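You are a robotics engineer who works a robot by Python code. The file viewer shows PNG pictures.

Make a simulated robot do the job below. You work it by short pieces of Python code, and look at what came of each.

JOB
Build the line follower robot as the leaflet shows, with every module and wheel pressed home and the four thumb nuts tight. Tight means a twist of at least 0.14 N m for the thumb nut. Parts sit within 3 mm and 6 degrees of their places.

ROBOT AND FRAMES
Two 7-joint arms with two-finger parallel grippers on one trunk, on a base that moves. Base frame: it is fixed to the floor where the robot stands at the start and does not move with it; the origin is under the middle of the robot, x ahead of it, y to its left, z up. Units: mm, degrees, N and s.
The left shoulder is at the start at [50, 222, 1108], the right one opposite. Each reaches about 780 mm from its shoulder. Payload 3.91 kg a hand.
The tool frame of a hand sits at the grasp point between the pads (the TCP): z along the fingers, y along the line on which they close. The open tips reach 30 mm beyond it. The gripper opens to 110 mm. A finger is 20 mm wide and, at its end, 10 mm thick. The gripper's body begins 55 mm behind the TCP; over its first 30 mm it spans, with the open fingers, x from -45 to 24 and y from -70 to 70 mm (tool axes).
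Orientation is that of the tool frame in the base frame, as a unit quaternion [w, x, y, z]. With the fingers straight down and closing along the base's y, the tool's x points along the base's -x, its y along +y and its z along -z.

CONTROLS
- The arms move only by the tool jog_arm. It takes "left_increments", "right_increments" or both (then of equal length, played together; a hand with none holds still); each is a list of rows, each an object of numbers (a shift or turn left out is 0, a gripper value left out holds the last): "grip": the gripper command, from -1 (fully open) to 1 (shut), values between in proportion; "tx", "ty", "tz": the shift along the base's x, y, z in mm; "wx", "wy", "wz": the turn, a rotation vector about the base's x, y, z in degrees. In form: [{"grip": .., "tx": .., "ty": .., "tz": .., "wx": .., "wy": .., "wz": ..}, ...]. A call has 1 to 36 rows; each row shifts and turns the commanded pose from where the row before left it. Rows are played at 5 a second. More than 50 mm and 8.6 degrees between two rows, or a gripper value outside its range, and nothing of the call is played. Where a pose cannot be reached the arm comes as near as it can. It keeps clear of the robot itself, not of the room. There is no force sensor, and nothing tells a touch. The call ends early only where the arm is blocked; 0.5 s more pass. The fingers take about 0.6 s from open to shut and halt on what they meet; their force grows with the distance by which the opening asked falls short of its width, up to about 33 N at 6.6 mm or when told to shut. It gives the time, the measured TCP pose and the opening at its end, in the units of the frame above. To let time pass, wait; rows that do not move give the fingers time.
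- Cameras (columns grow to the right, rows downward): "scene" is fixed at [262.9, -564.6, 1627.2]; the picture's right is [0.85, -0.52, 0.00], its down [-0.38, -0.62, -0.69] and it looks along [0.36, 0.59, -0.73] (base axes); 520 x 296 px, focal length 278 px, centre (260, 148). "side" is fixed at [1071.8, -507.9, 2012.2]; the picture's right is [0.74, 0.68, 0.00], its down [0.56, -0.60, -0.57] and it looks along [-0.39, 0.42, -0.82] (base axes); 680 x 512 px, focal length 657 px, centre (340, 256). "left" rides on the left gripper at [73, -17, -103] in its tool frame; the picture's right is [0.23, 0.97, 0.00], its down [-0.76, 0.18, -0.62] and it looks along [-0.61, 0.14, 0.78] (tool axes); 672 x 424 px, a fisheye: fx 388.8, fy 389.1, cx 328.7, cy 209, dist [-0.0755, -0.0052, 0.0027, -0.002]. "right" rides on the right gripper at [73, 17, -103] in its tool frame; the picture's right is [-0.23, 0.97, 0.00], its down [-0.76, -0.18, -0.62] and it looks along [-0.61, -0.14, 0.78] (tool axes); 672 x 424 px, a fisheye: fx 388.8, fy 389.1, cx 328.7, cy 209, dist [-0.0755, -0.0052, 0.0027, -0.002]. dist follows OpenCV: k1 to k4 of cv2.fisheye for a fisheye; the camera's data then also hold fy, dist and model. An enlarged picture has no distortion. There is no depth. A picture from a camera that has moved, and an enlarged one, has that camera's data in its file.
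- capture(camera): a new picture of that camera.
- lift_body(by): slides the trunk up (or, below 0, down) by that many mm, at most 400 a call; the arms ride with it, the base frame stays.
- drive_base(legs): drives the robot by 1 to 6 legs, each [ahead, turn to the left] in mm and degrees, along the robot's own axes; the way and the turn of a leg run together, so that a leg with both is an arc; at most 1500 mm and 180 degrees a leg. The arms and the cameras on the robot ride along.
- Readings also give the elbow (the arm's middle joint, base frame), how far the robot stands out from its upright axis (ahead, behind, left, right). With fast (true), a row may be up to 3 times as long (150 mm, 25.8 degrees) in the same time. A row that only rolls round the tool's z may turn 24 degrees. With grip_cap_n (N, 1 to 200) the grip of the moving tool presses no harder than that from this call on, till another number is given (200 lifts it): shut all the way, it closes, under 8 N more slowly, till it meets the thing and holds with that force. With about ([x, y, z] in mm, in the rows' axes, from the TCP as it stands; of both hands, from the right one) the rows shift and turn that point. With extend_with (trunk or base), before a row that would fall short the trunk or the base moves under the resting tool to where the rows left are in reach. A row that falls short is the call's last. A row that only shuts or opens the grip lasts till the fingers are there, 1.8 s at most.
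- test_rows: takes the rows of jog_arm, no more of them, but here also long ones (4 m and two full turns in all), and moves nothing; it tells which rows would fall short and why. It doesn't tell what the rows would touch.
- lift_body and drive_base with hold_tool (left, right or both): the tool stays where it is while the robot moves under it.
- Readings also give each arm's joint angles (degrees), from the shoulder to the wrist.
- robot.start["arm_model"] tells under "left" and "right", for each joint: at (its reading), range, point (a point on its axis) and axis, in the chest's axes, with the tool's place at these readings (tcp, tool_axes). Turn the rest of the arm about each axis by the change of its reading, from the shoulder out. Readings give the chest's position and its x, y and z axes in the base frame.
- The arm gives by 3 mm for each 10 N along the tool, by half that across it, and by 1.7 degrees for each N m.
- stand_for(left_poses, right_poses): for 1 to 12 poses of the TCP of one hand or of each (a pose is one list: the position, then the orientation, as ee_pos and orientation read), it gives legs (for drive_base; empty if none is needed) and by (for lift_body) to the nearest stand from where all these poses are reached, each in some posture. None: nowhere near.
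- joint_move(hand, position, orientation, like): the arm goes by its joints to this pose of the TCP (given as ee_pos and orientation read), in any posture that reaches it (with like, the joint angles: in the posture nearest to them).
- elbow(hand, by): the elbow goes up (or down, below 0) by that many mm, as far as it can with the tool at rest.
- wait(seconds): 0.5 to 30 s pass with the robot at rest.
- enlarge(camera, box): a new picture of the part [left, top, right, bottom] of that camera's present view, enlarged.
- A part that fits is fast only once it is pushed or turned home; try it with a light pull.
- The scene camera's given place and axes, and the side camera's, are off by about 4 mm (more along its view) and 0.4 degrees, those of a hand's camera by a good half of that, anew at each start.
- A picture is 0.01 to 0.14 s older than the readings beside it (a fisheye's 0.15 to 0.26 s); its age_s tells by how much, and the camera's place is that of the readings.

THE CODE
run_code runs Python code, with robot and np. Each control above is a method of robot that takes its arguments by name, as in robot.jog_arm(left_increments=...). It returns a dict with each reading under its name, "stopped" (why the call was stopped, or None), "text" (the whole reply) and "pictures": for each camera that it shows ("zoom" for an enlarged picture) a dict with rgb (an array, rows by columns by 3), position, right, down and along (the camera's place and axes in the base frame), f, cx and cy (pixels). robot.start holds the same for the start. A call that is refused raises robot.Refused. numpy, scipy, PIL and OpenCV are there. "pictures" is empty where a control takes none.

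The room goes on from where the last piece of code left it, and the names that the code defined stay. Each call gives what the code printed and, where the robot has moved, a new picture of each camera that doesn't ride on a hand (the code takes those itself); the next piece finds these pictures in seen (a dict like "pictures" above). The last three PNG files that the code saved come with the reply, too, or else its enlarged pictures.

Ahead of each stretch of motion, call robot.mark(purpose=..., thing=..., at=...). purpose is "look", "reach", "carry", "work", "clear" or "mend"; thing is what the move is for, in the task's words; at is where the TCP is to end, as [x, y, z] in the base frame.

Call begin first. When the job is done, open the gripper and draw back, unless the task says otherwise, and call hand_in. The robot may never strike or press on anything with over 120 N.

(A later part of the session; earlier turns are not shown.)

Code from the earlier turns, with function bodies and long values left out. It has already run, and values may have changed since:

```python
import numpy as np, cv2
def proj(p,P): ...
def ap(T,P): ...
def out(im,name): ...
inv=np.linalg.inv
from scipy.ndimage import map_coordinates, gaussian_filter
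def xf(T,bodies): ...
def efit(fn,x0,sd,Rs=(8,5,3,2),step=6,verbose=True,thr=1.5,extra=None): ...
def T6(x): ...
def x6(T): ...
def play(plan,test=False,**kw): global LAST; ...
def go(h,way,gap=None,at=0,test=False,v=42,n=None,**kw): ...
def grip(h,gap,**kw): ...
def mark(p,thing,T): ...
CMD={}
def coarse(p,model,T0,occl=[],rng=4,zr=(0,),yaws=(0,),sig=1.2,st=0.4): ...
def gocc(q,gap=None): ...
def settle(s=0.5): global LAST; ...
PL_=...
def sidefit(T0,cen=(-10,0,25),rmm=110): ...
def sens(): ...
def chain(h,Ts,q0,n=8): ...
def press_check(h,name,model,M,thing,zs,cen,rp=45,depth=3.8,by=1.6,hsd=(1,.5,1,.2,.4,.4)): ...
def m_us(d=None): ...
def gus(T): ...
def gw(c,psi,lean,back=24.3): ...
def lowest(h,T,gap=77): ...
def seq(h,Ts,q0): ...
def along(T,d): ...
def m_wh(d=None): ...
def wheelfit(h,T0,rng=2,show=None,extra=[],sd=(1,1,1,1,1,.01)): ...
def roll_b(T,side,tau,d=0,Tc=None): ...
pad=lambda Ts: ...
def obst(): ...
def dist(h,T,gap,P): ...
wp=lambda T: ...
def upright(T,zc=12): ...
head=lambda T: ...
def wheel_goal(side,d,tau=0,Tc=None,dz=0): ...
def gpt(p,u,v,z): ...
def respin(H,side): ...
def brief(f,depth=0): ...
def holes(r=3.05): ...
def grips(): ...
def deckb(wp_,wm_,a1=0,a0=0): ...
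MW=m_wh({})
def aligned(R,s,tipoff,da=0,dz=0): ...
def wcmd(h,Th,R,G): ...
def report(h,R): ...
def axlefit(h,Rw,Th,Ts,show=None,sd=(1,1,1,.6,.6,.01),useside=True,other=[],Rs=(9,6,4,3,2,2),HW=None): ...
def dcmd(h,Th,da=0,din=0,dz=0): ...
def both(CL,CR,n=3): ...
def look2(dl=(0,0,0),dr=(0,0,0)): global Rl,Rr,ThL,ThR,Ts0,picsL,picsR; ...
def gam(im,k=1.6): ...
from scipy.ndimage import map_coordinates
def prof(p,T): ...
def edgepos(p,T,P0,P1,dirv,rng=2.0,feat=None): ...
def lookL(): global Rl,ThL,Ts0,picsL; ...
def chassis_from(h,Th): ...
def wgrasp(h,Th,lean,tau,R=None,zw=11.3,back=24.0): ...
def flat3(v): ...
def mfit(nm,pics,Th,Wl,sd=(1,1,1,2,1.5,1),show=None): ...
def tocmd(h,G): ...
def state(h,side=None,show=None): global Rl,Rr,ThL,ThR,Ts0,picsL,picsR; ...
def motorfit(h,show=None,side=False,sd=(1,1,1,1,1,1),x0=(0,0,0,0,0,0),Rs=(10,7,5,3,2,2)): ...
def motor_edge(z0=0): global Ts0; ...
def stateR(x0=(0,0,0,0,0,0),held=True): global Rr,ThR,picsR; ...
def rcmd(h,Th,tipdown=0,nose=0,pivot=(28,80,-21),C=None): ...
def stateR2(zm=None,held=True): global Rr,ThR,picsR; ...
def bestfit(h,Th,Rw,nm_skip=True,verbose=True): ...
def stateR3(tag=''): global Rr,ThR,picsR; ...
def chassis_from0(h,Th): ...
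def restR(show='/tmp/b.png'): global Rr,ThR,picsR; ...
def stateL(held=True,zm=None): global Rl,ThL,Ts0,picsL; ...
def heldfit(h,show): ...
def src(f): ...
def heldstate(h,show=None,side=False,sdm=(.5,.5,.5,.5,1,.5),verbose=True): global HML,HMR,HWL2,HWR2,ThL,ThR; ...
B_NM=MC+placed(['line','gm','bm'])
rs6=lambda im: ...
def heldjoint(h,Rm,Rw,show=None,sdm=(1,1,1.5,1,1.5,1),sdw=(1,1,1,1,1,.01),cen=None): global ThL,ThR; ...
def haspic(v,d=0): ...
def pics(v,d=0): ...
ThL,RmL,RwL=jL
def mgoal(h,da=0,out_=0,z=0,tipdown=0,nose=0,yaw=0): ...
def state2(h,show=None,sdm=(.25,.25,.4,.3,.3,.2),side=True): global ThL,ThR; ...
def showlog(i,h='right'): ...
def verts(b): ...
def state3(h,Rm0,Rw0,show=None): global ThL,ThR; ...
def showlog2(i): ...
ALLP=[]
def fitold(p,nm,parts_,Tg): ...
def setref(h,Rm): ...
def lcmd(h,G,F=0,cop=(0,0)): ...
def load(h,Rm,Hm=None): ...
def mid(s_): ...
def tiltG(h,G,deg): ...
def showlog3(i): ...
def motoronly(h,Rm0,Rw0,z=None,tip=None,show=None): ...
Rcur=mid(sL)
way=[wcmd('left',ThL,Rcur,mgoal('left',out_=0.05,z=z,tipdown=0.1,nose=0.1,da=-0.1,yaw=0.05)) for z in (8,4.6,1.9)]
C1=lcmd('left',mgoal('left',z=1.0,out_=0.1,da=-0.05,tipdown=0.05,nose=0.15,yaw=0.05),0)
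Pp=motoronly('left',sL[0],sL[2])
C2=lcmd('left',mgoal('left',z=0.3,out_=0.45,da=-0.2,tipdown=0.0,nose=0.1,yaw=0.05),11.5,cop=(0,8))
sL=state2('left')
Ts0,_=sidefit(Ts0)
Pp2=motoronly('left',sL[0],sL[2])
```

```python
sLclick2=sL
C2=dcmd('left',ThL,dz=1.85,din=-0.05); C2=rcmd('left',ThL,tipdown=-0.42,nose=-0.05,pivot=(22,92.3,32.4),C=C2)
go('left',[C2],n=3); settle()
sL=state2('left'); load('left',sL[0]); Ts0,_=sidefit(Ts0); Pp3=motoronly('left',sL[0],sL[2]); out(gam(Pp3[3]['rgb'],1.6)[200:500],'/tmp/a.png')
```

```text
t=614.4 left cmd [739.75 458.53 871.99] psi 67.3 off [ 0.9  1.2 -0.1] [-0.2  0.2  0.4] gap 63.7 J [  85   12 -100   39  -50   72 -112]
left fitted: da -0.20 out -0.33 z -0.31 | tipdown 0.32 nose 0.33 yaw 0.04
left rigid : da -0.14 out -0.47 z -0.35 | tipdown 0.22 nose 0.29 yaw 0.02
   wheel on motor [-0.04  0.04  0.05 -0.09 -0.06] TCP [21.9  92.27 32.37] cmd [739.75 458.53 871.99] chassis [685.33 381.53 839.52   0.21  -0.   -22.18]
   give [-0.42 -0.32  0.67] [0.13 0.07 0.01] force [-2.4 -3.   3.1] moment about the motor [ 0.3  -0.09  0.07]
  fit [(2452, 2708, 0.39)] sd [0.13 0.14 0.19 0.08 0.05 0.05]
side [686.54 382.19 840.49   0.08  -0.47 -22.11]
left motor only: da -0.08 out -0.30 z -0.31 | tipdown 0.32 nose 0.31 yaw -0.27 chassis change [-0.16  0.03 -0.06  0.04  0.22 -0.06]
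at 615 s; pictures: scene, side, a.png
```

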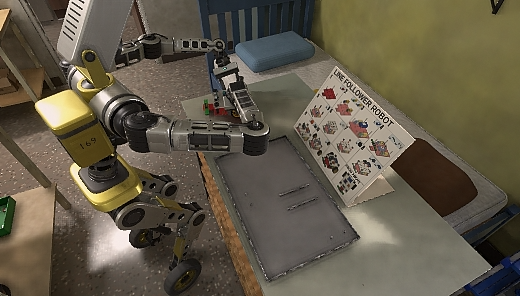

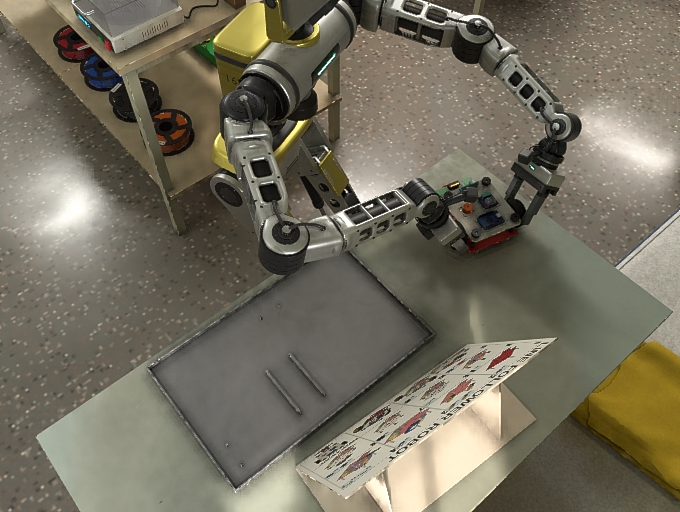

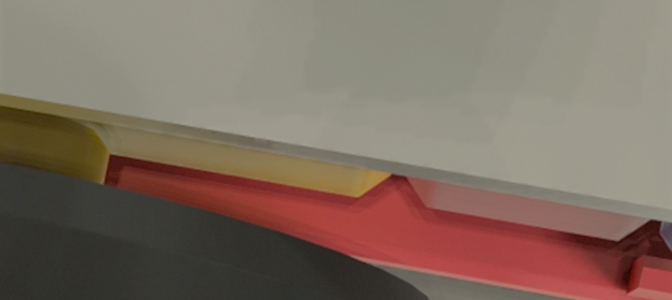

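```python
sL3N=sL
mark('clear','left wheel',CMD['left'])
grip('left',74); settle()
tL=state3('left',sL[0],sL[2],'/tmp/b.png'); Ts0,_=sidefit(Ts0); Pp4=motoronly('left',sL[0],tL[2]); report('left',tL[2]); report('left',sL[2])
```

```text
t=615.8 left cmd [739.75 458.53 871.99] psi 67.3 off [ 0.6 -0.7 -1.3] [-0.1  0.3  0.3] gap 74.3 J [  85   12 -100   39  -50   72 -112]
left fitted: da -0.27 out -0.12 z -0.19 | tipdown -0.19 nose 0.32 yaw 0.08 sd [0.03 0.03 0.13 0.09 0.22 0.05]
left if rigid in the grip: da -0.09 out -0.54 z -1.36 | tipdown 0.20 nose 0.34 yaw 0.02
   wheel on motor [-0.01  0.02  0.09 -0.37 -0.18] TCP [21.93 92.2  31.36] cmd [739.75 458.53 871.99] chassis [685.2  380.05 839.58   0.33   0.06 -22.19]
  fit [(2451, 2707, 0.39)] sd [0.13 0.14 0.19 0.08 0.05 0.05]
side [686.55 382.19 840.51   0.09  -0.49 -22.11]
left motor only: da -0.20 out -0.07 z -0.31 | tipdown 0.32 nose 0.49 yaw -0.18 chassis change [-0.11  0.01 -0.09  0.03  0.15 -0.03]
left tip: da -0.53 off face -8.69 dz 0.62 | hub off face 0.28 | yaw -0.11 pitch -0.46
left tip: da -0.25 off face -8.93 dz 0.29 | hub off face 0.04 | yaw 0.13 pitch -1.27
at 616 s; pictures: scene, side, b.png
```

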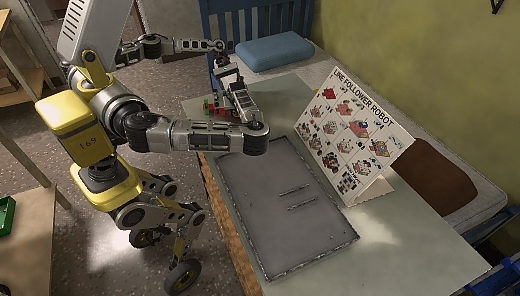

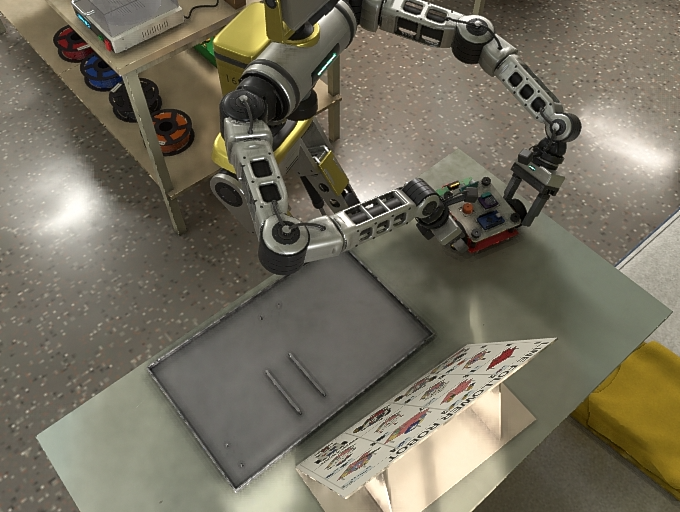

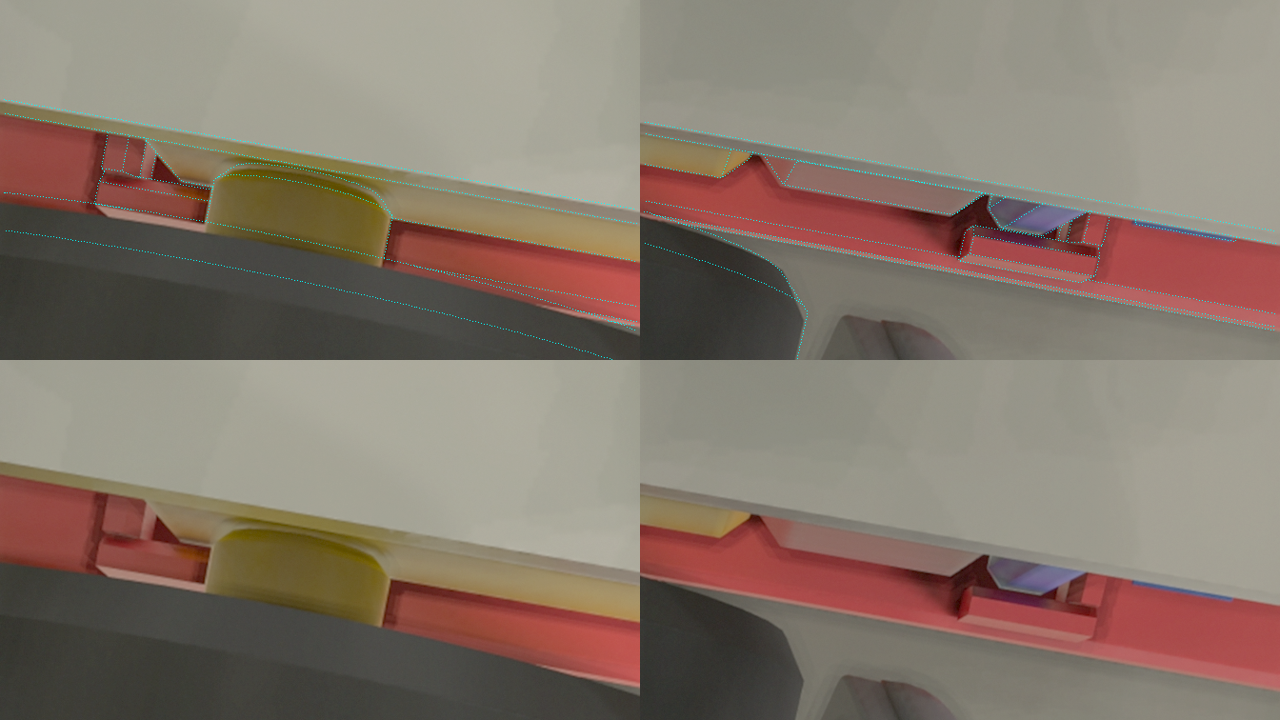

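```python
def mfit2(P,h,Th,Rm0,Rw0,sdm=(1,1,.01,2,.3,1),z=0,ocg=None):
    s=1 if h=='left' else -1; nm='bm' if s>0 else 'gm'; Mm=PL_[nm][1]; N=T6([8,s*49.96,0,0,0,0])
    e0=x6(inv(N)@Rm0); e0[2]=z; R1=N@T6(e0)
    T=coarse(P[0],B_NM+xf(R1,Mm)+xf(Rw0,MW),Th,[],3,(-1,0,1))
    fn=lambda x:[(p,xf(T@T6(x[:6]),B_NM+xf(R1@T6(x[6:12]),Mm)+xf(Rw0@T6(x[12:18]),MW))) for p in P]
    x=efit(fn,np.zeros(18),[2,2,2,.4,.4,.6]+list(sdm)+[1,1,1,1,1,.01],Rs=(12,9,7,5,3,2,2),step=3,verbose=False)
    e=x6(inv(N)@R1@T6(x[6:12])); print('motor: da %.2f out %.2f z %.2f | tipdown %.2f nose %.2f yaw %.2f'%(e[0],s*e[1],e[2],s*e[3],-e[4],e[5]),'sd',np.round(efit.sd[6:12],2)); report(h,Rw0@T6(x[12:18]))
    return fn(x),T@T6(x[:6])
V2,Ta=mfit2(Pp2,'left',ThL,sLclick2[0],sLclick2[2]); V3,Tb=mfit2(Pp3,'left',ThL,sL3N[0],sL3N[2]); V4,Tc=mfit2(Pp4,'left',ThL,sL3N[0],tL[2])
def patch(p,T,c,r=9,n=600):
    u=proj(p,ap(T,c)[None])[0]; d=np.linalg.norm(ap(T,c)-p['position']); k=p['f']/d*r
    M=np.array([[n/(2*k),0,n/2-u[0]*n/(2*k)],[0,n/(2*k),n/2-u[1]*n/(2*k)]])
    return cv2.warpAffine(gam(p['rgb'],1.7),M,(n,n),flags=cv2.INTER_CUBIC)[150:450]
rows=[np.hstack([patch(P[1],T,(38,59.5,8)),patch(P[2],T,(-19,59.5,8)),patch(P[3],T,(3,59.5,8))]) for P,T in ((Pp3,Tb),(Pp4,Tc))]
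out(np.vstack(rows),'/tmp/a.png')
```

```text
motor: da 0.01 out -0.19 z 0.00 | tipdown -0.09 nose 0.31 yaw -0.36 sd [0.03 0.02 0.01 0.11 0.22 0.05]
left tip: da -0.11 off face -8.83 dz 0.72 | hub off face 0.14 | yaw 0.09 pitch -1.25
motor: da -0.12 out -0.34 z 0.00 | tipdown -0.85 nose 0.30 yaw -0.17 sd [0.03 0.01 0.01 0.09 0.21 0.05]
left tip: da -0.22 off face -8.89 dz 0.73 | hub off face 0.08 | yaw 0.18 pitch -1.21
motor: da -0.22 out -0.08 z 0.00 | tipdown -0.09 nose 0.45 yaw 0.05 sd [0.03 0.01 0.01 0.07 0.18 0.04]
left tip: da -0.35 off face -8.51 dz 0.59 | hub off face 0.46 | yaw 0.31 pitch -0.05
at 616 s; pictures: a.png
```

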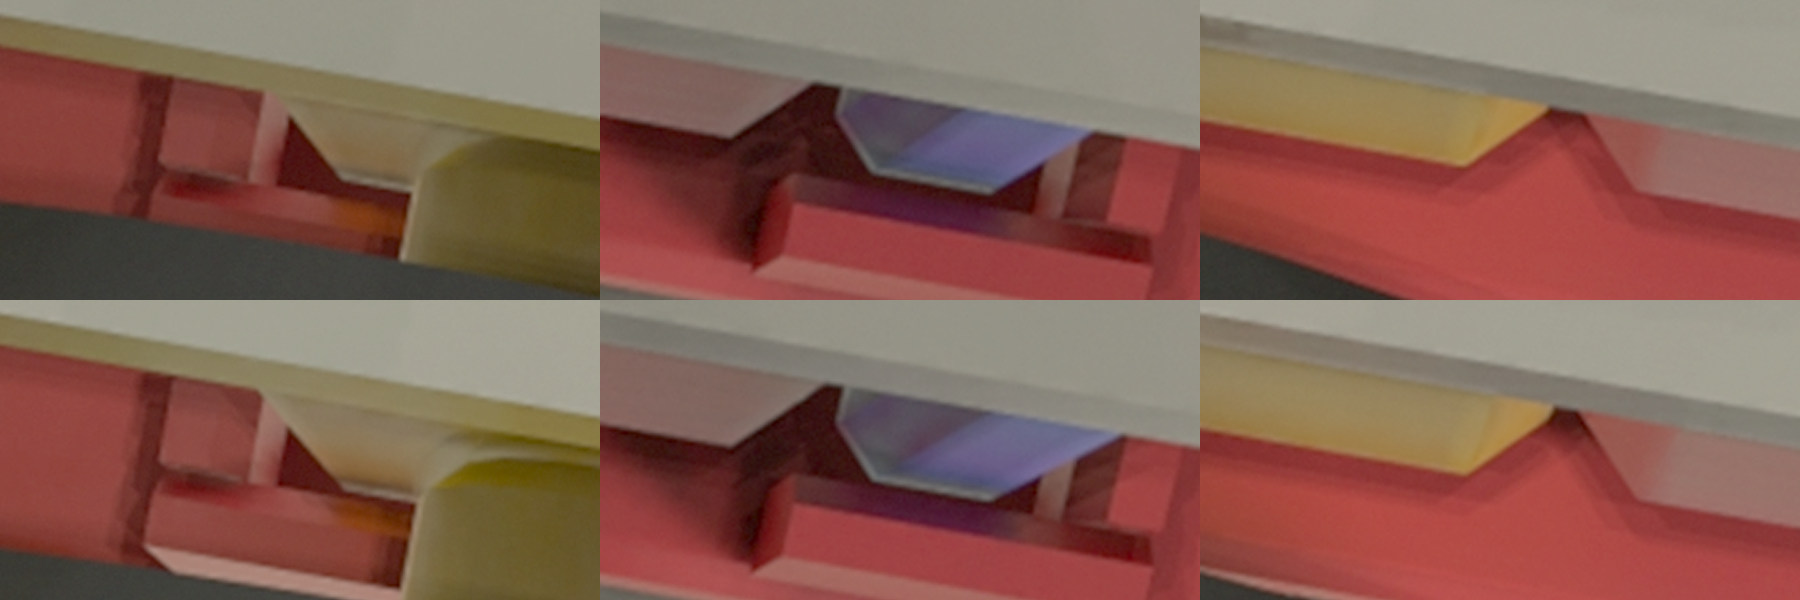

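View /tmp/a.png

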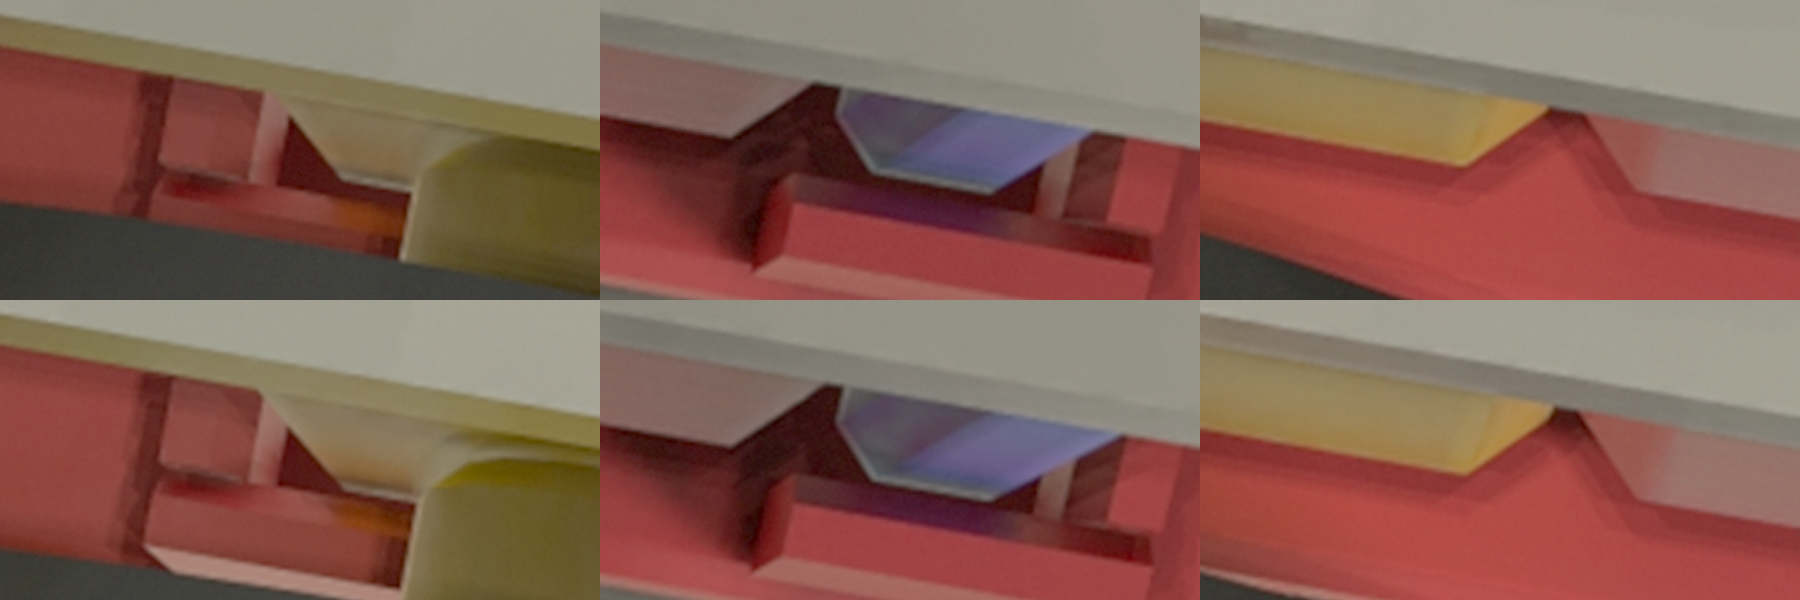

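```python
def vedge(p,T,A,B,rng=0.8,n=40):
    """image line of an edge near the chassis-frame segment A-B; gives the normal of its plane through the camera (chassis frame)"""
    im=gaussian_filter(p['rgb'].astype(float),(1,1,0)); A=np.array(A,float);B=np.array(B,float)
    u=proj(p,ap(T,np.array([A,B]))); t=(u[1]-u[0])/np.linalg.norm(u[1]-u[0]); nn=np.array([-t[1],t[0]])
    k=p['f']/np.linalg.norm(ap(T,A)-p['position']); s=np.arange(-rng*k,rng*k,0.25); pts=[]
    for w in np.linspace(0,1,n):
        c=u[0]+w*(u[1]-u[0]); q=c[None]+s[:,None]*nn
        v=np.stack([map_coordinates(im[...,j],[q[:,1],q[:,0]],order=1) for j in range(3)],1)
        f_=(v[:,1]+v[:,2])/(v[:,0]+v[:,1]+v[:,2]+10); g_=np.abs(np.gradient(f_)); i=g_.argmax(); lo,hi=max(i-10,0),min(i+11,len(s)); ww=g_[lo:hi]**2
        pts.append(c+nn*(s[lo:hi]@ww/ww.sum()))
    pts=np.array(pts)
    for it in range(3):
        m=pts.mean(0); d=np.linalg.svd(pts-m)[2]; e=(pts-m)@d[1]; pts=pts[np.abs(e)<max(2.5*np.median(np.abs(e))*1.48,0.2)]
    R=lambda x:p['along']+(x[0]-p['cx'])/p['f']*np.array(p['right'])+(x[1]-p['cy'])/p['f']*np.array(p['down'])
    N_=T[:3,:3].T@np.cross(R(m-50*d[0]),R(m+50*d[0])); return N_/np.linalg.norm(N_[:2]),np.std(e),len(pts),pts
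def vis_top(p,T,a,s):
    c=ap(inv(T),p['position']); # height at which the deck's edge hides the face
    return min(19,34.2-(60.6-59.5)*(c[2]-34.2)/(s*c[1]-60.6))
def motortilt(Ps,T,s=1,da=0,show=None,zt=None):
    c=ap(inv(T),Ps[0]['position']); rows=[]; ims=[]
    for p,a,b in zip(Ps,(38.6,-23.0,3.2),(59.5,59.5,59.5)):
        if p is None: continue
        N_,sd,n,pts=vedge(p,T,(a+da,s*b,4),(a+da,s*b,zt or 14)); rows.append(N_)
        im=gam(p['rgb'],1.7).copy()
        for x in pts: cv2.circle(im,(int(round(x[0])),int(round(x[1]))),1,(0,255,255),-1)
        m=pts.mean(0).astype(int); im=np.pad(im,((80,80),(80,80),(0,0))); ims.append(cv2.resize(im[m[1]+20:m[1]+140,m[0]+20:m[0]+140],(360,360),interpolation=cv2.INTER_CUBIC))
        print('   edge a=%.0f'%a,np.round(N_,4),'rms %.2f n %d'%(sd,n))
    A=np.array(rows); d=np.linalg.lstsq(A[:,:2],-A[:,2],rcond=None)[0]
    print('camera',np.round(c,1),'motor upright leans: rear %.2f  outward %.2f deg'%(np.degrees(d[0]),np.degrees(s*d[1]))); return np.hstack(ims)
rows=[motortilt([Pp2[1],Pp2[2]],Ta),motortilt([Pp3[1],Pp3[2]],Tb),motortilt([Pp4[1],Pp4[2]],Tc)]
Pold=[ALLP[i][2] for i in (40,39)]; Told=T6([681.38,375.25,839.52,0.41,0.09,-22.05])
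rows.append(motortilt(Pold,Told))
out(np.vstack([np.hstack(rows[:2]),np.hstack(rows[2:])]),'/tmp/a.png')
```

```text
edge a=39 [-0.52 -0.85  0.03] rms 2.47 n 31
   edge a=-23 [-0.68  0.73  0.01] rms 0.71 n 32
camera [  5.  84. 155.] motor upright leans: rear 1.39  outward 0.87 deg
   edge a=39 [-0.48 -0.88  0.04] rms 2.78 n 32
   edge a=-23 [-0.66  0.76 -0.  ] rms 1.51 n 32
camera [  5.   83.9 155. ] motor upright leans: rear 1.78  outward 1.73 deg
   edge a=39 [-0.56 -0.83  0.01] rms 2.15 n 27
   edge a=-23 [-0.6   0.8  -0.02] rms 0.79 n 29
camera [  5.1  83.9 154.1] motor upright leans: rear -0.30  outward 1.01 deg
   edge a=39 [-0.69 -0.72  0.03] rms 0.83 n 26
   edge a=-23 [-0.66  0.76 -0.02] rms 0.65 n 40
camera [  9.2  92.5 159.6] motor upright leans: rear 0.11  outward 1.95 deg
at 616 s; pictures: a.png
```

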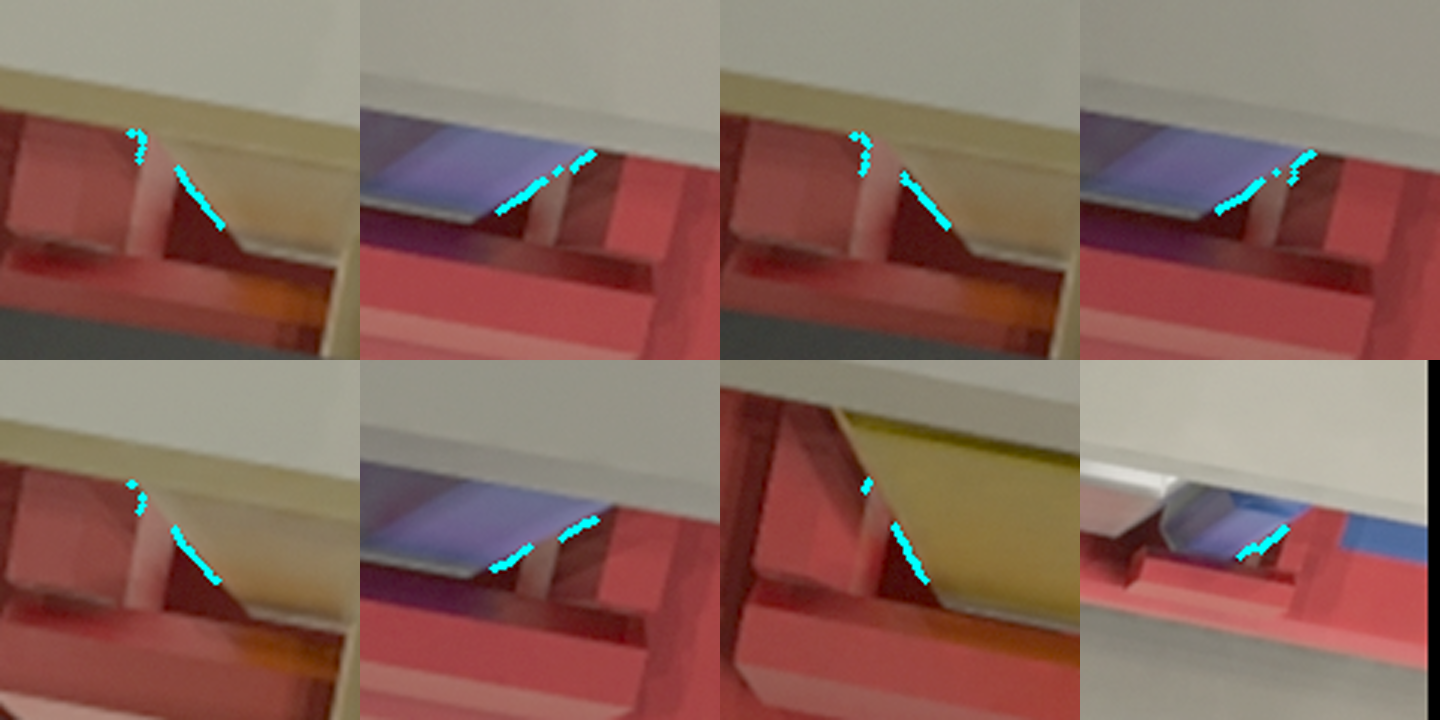

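View /tmp/a.png

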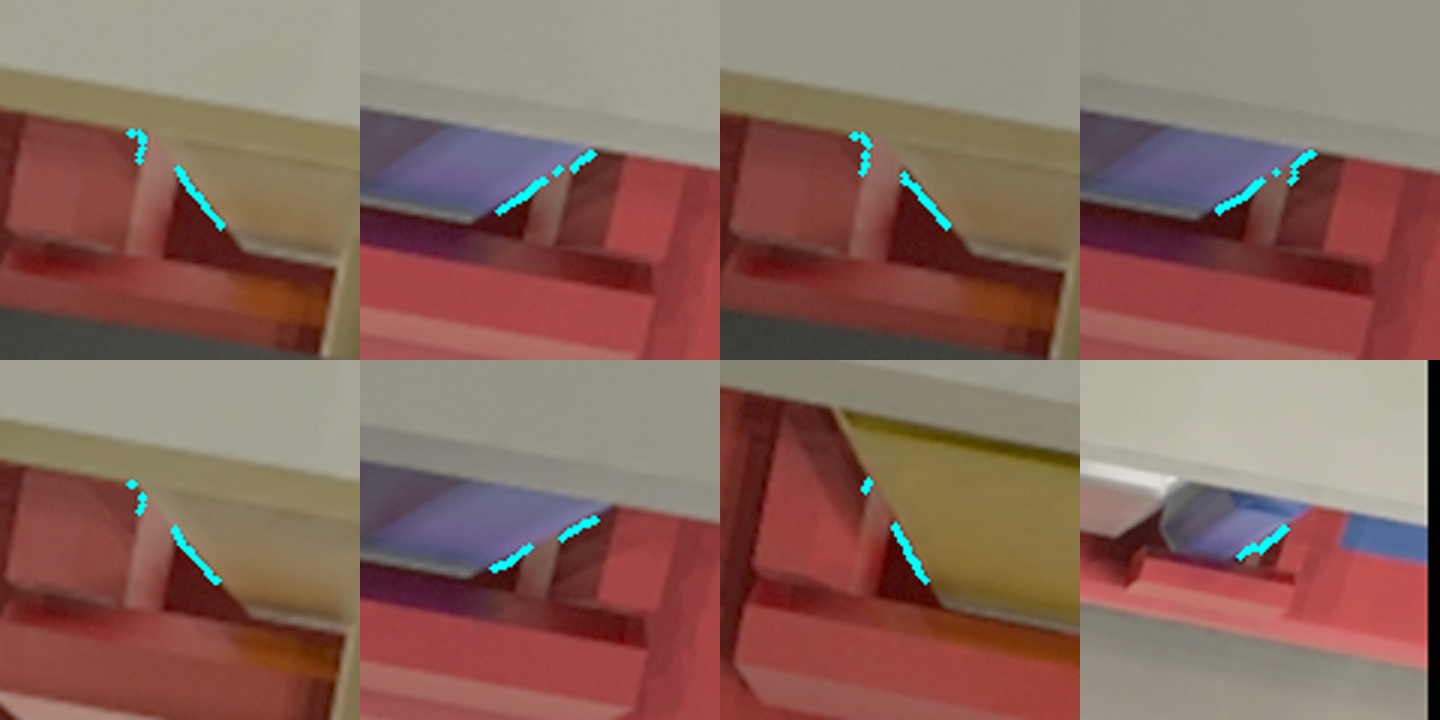

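```python
mark('work','light pull on the left motor',CMD['left'])
grip('left',0,grip_cap_n=1.5); settle()
tLa=state3('left',tL[0],tL[2]); Ts0,_=sidefit(Ts0)
C2=dcmd('left',ThL,dz=2.4,din=0.6)
go('left',[C2],n=3); settle()
tLb=state3('left',tLa[0],tLa[2],'/tmp/b.png'); Tside,_=sidefit(Ts0)
```

```text
t=617.5 left cmd [739.75 458.53 871.99] psi 67.3 off [ 0.8 -0.5 -1.1] [-0.2  0.1  0.4] gap 64.2 J [  85   12 -100   39  -50   72 -112]
left fitted: da -0.19 out -0.17 z -0.10 | tipdown -0.28 nose 0.66 yaw 0.08 sd [0.04 0.03 0.14 0.11 0.24 0.05]
left if rigid in the grip: da -0.02 out -0.31 z -1.31 | tipdown 0.19 nose 0.29 yaw 0.04
   wheel on motor [-0.01 -0.03 -0.18 -0.13  0.25] TCP [22.01 92.45 31.39] cmd [739.75 458.53 871.99] chassis [685.19 379.95 839.6    0.28   0.11 -22.16]
  fit [(2452, 2698, 0.39)] sd [0.13 0.14 0.19 0.08 0.05 0.05]
side [686.54 382.19 840.51   0.08  -0.48 -22.11]
 t=618.9 left cmd [739.53 457.97 874.39] psi 67.3 off [ 1.1  0.3 -0.5] [0.1 0.1 0.6] gap 64.3 J [  85   12 -100   40  -50   72 -111]
left fitted: da -0.36 out -0.39 z 2.34 | tipdown -0.51 nose 1.06 yaw 0.09 sd [0.04 0.02 0.15 0.15 0.28 0.05]
left if rigid in the grip: da -0.16 out -0.54 z 1.05 | tipdown 0.28 nose 0.27 yaw 0.19
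   wheel on motor [-0.01  0.02  0.04 -0.04  0.05] TCP [21.76 92.21 33.81] cmd [739.53 457.97 874.39] chassis [685.02 380.45 839.98   0.29   0.04 -22.21]
  fit [(2417, 2682, 0.38)] sd [0.13 0.14 0.19 0.08 0.05 0.05]
side [686.13 381.34 840.52   0.08  -0.46 -22.25]
at 619 s; pictures: scene, side, b.png
```

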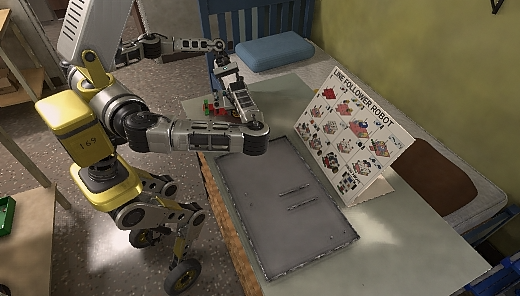

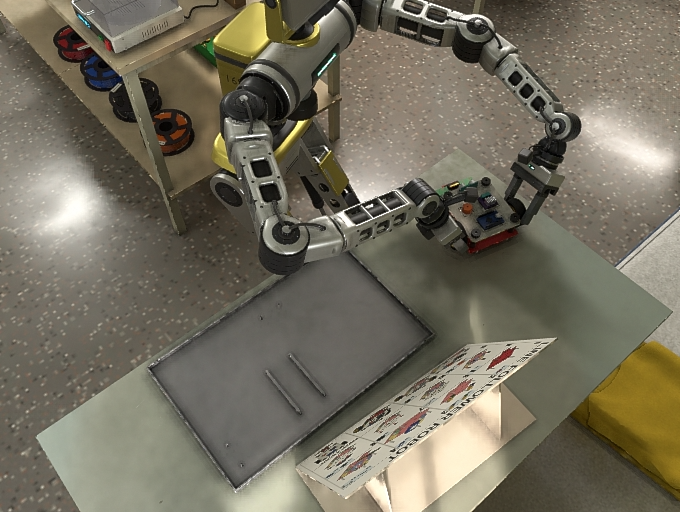

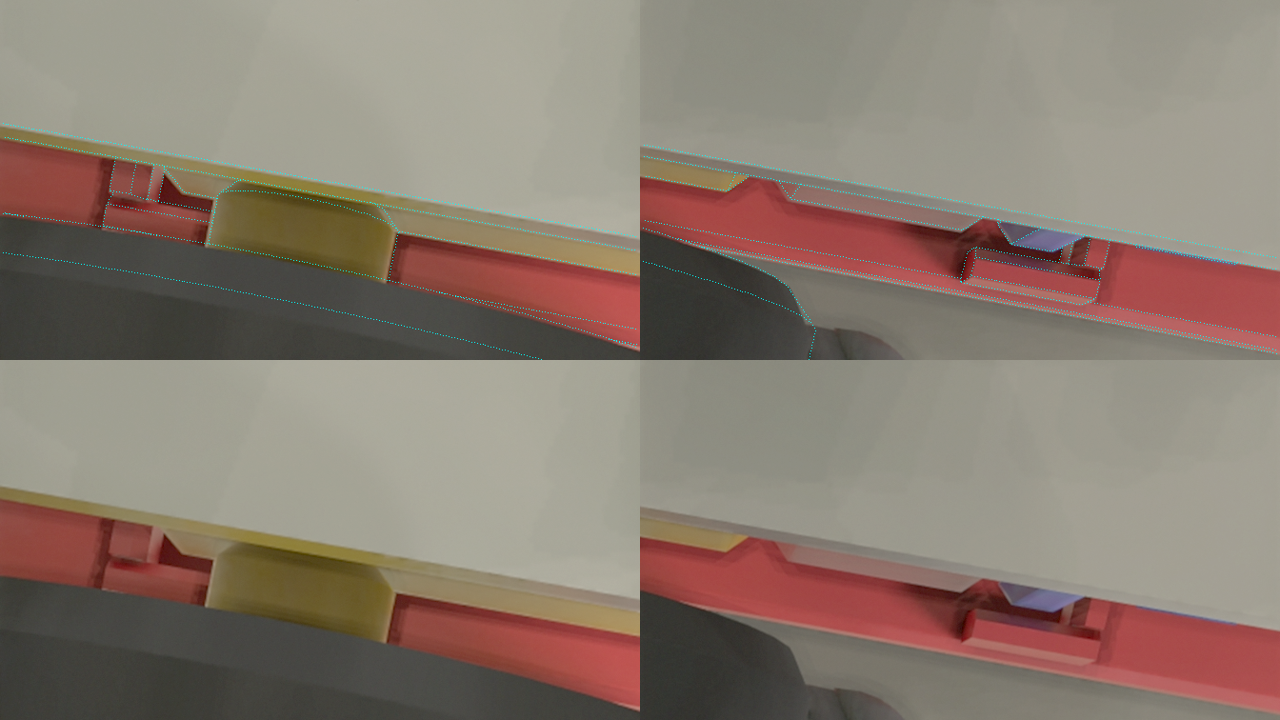

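```python
C2=dcmd('left',ThL,dz=-2.7,din=-0.4,da=0.2)
mark('mend','left motor: regrip as it rests',C2)
play({'left':([dcmd('left',ThL,dz=-1.6,din=-0.3,da=0.15),C2,C2,C2],{2:69})}); settle()
tLc=state3('left',tL[0],tL[2]); Pp5=motoronly('left',sL3N[0],tLc[2]); V5,Td=mfit2(Pp5,'left',ThL,sL3N[0],tLc[2]); Ts0,_=sidefit(Ts0); out(gam(Pp5[0]['rgb'],1.5),'/tmp/a.png')
```

```text
t=620.9 left cmd [739.86 458.27 871.69] psi 67.3 off [ 0.5 -0.5  0.5] [-0.2  0.1  0.4] gap 69.2 J [  85   12 -100   39  -50   72 -112]
left fitted: da -0.04 out -0.40 z 0.65 | tipdown -1.52 nose -0.53 yaw -0.04 sd [0.04 0.03 0.15 0.1  0.27 0.06]
left if rigid in the grip: da 0.15 out -0.36 z -0.68 | tipdown 0.17 nose 0.33 yaw 0.09
   wheel on motor [-0.   -0.01 -0.06  0.23  0.21] TCP [22.12 92.42 32.01] cmd [739.86 458.27 871.69] chassis [685.02 380.06 839.64   0.25   0.14 -22.26]
left motor only: da 0.03 out -0.41 z -0.31 | tipdown 0.32 nose 0.20 yaw -0.33 chassis change [-0.07  0.01 -0.05  0.02  0.11 -0.01]
motor: da 0.07 out -0.46 z 0.00 | tipdown -1.15 nose 0.12 yaw -0.16 sd [0.03 0.01 0.01 0.08 0.23 0.05]
left tip: da 0.09 off face -8.65 dz 1.22 | hub off face 0.32 | yaw 0.09 pitch 0.71
  fit [(2424, 2680, 0.39)] sd [0.13 0.14 0.19 0.08 0.05 0.05]
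side [686.13 381.35 840.52   0.09  -0.46 -22.25]
at 621 s; pictures: scene, side, a.png
```

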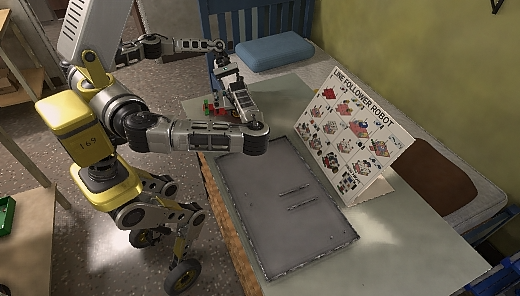

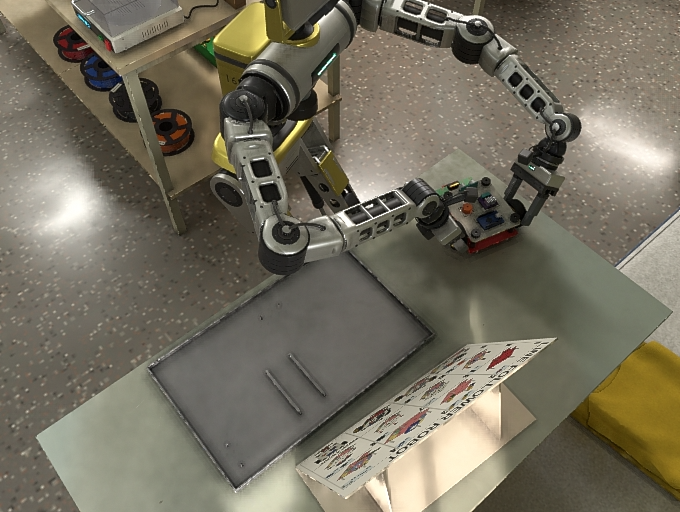

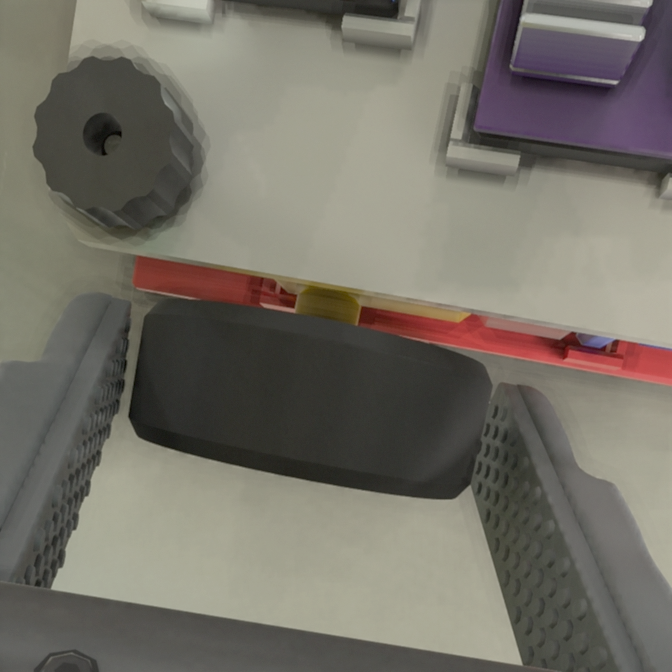

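```python
grip('left',0,grip_cap_n=200); settle()
tLd=state3('left',tLc[0],tLc[2]); Pp6=motoronly('left',sL3N[0],tLd[2]); V6,Te=mfit2(Pp6,'left',ThL,sL3N[0],tLd[2],z=0.85); Ts0,_=sidefit(Ts0); out(gam(Pp6[0]['rgb'],1.5),'/tmp/a.png')
def wheelonly(P,h,Th,Rm0,Rw0):
    s=1 if h=='left' else -1; nm='bm' if s>0 else 'gm'; Mm=PL_[nm][1]
    T=coarse(P[0],B_NM+xf(Rm0,Mm)+xf(Rw0,MW),Th,[],3,(-1,0,1)); R0w=aligned(Rw0,s,-8.55,dz=0.8); oc=gocc(P[0])
    fn=lambda x:[(p,xf(T@T6(x[:6]),B_NM+xf(Rm0@T6(x[6:12]),Mm)+xf(R0w@T6(x[12:18]),MW))) for p in P]
    x=efit(fn,np.zeros(18),[2,2,2,.4,.4,.6]+[1,1,1,1,.3,1]+[2,2,2,3,3,.01],Rs=(16,12,9,7,5,3,2,2),step=3,verbose=False)
    R=R0w@T6(x[12:18]); report(h,R); return R
for nm_,P in (('held 3N',Pp3),('seated rest',Pp4),('perched rest',Pp5),('gripped',Pp6)):
    print(nm_,end=': '); wheelonly(P,'left',ThL,sL3N[0],tLd[2])
```

```text
t=622.4 left cmd [739.86 458.27 871.69] psi 67.3 off [ 0.5 -0.7  0.3] [-0.2  0.2  0.4] gap 63.4 J [  85   12 -100   39  -50   72 -112]
left fitted: da -0.27 out -0.30 z 0.81 | tipdown -1.33 nose -0.89 yaw -0.13 sd [0.04 0.02 0.15 0.09 0.24 0.05]
left if rigid in the grip: da 0.16 out -0.51 z -0.72 | tipdown 0.15 nose 0.26 yaw 0.05
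   wheel on motor [-0.04  0.02 -0.03 -0.01  0.03] TCP [22.2  92.28 31.94] cmd [739.86 458.27 871.69] chassis [685.09 380.12 839.63   0.25   0.09 -22.23]
left motor only: da -0.18 out -0.35 z -0.31 | tipdown 0.32 nose 0.28 yaw -0.41 chassis change [-0.1  -0.   -0.08  0.02  0.14 -0.04]
motor: da -0.07 out -0.12 z 0.85 | tipdown 0.75 nose 0.20 yaw -0.43 sd [0.03 0.02 0.01 0.25 0.22 0.05]
left tip: da -0.19 off face -8.95 dz 1.71 | hub off face 0.01 | yaw -0.22 pitch 1.29
  fit [(2410, 2674, 0.39)] sd [0.13 0.14 0.19 0.08 0.05 0.05]
side [686.14 381.34 840.52   0.09  -0.46 -22.26]
held 3N: left tip: da -0.25 off face -8.87 dz 0.84 | hub off face 0.10 | yaw 0.17 pitch -1.22
seated rest: left tip: da -0.59 off face -9.06 dz 1.40 | hub off face -0.10 | yaw -0.22 pitch 1.07
perched rest: left tip: da -0.06 off face -9.04 dz 1.69 | hub off face -0.08 | yaw -0.25 pitch 1.51
gripped: left tip: da -0.20 off face -8.97 dz 1.77 | hub off face 0.00 | yaw -0.24 pitch 1.32
at 623 s; pictures: scene, side, a.png
```

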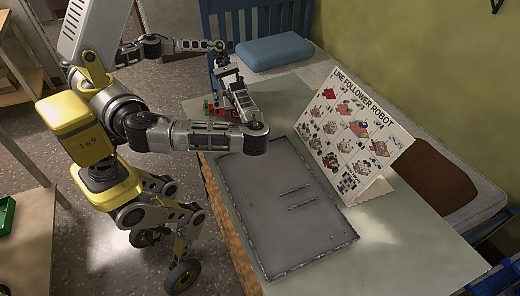

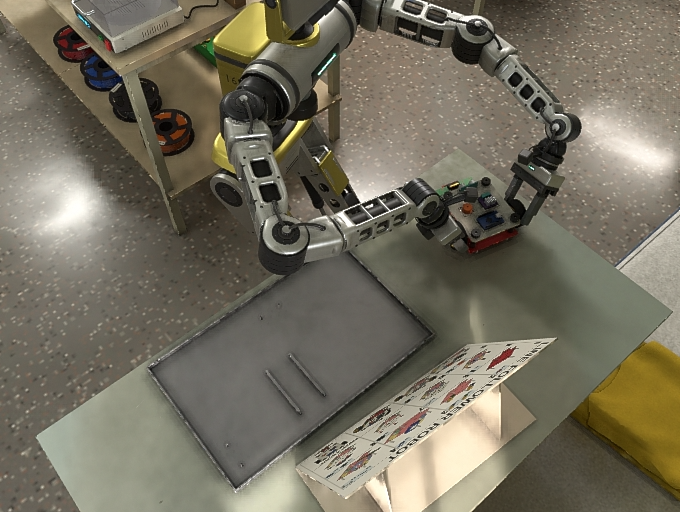

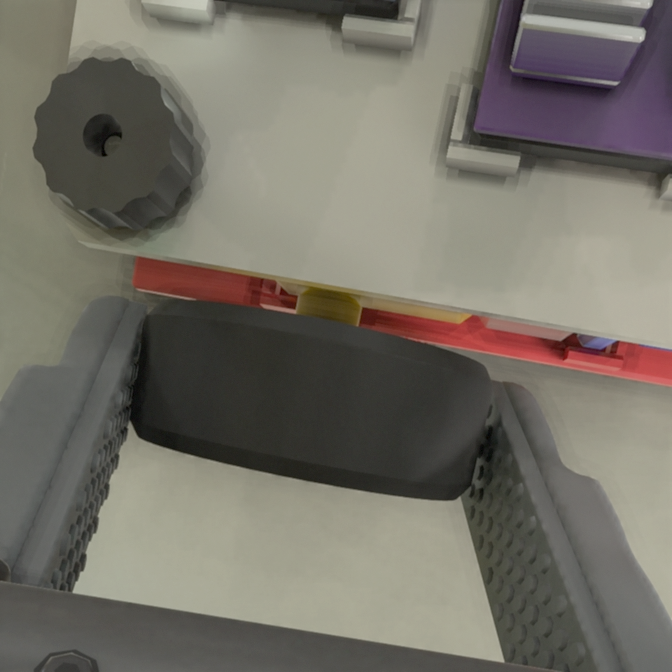

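```python
def rectify(p,T,s,a0,a1,z0=-1,z1=22,k=24,b=59.5):
    A,Z=np.meshgrid(np.arange(a0,a1,1/k),np.arange(z1,z0,-1/k)); X=np.stack([A.ravel(),np.full(A.size,s*b),Z.ravel()],1)
    u=proj(p,ap(T,X)).astype(np.float32)
    return cv2.remap(p['rgb'],u[:,0].reshape(A.shape),u[:,1].reshape(A.shape),cv2.INTER_CUBIC)
rows=[]
for nm_,P,T in (('old',[None,Pold[0],Pold[1],Pold[0]],Told),('held',Pp3,Tb),('rest',Pp4,Tc),('now',Pp6,Te)):
    im=np.hstack([gam(rectify(P[1],T,1,33,45),1.6),gam(rectify(P[3],T,1,-3,9),1.6),gam(rectify(P[2],T,1,-29,-14),1.6)]).copy()
    for x in range(0,im.shape[1],48): im[::4,x]=(0,255,255)
    cv2.putText(im,nm_,(5,25),0,0.9,(255,255,255),2); rows.append(im)
out(np.vstack([np.hstack(rows[:2]),np.hstack(rows[2:])]),'/tmp/a.png')
```

```text
at 623 s; pictures: a.png
```

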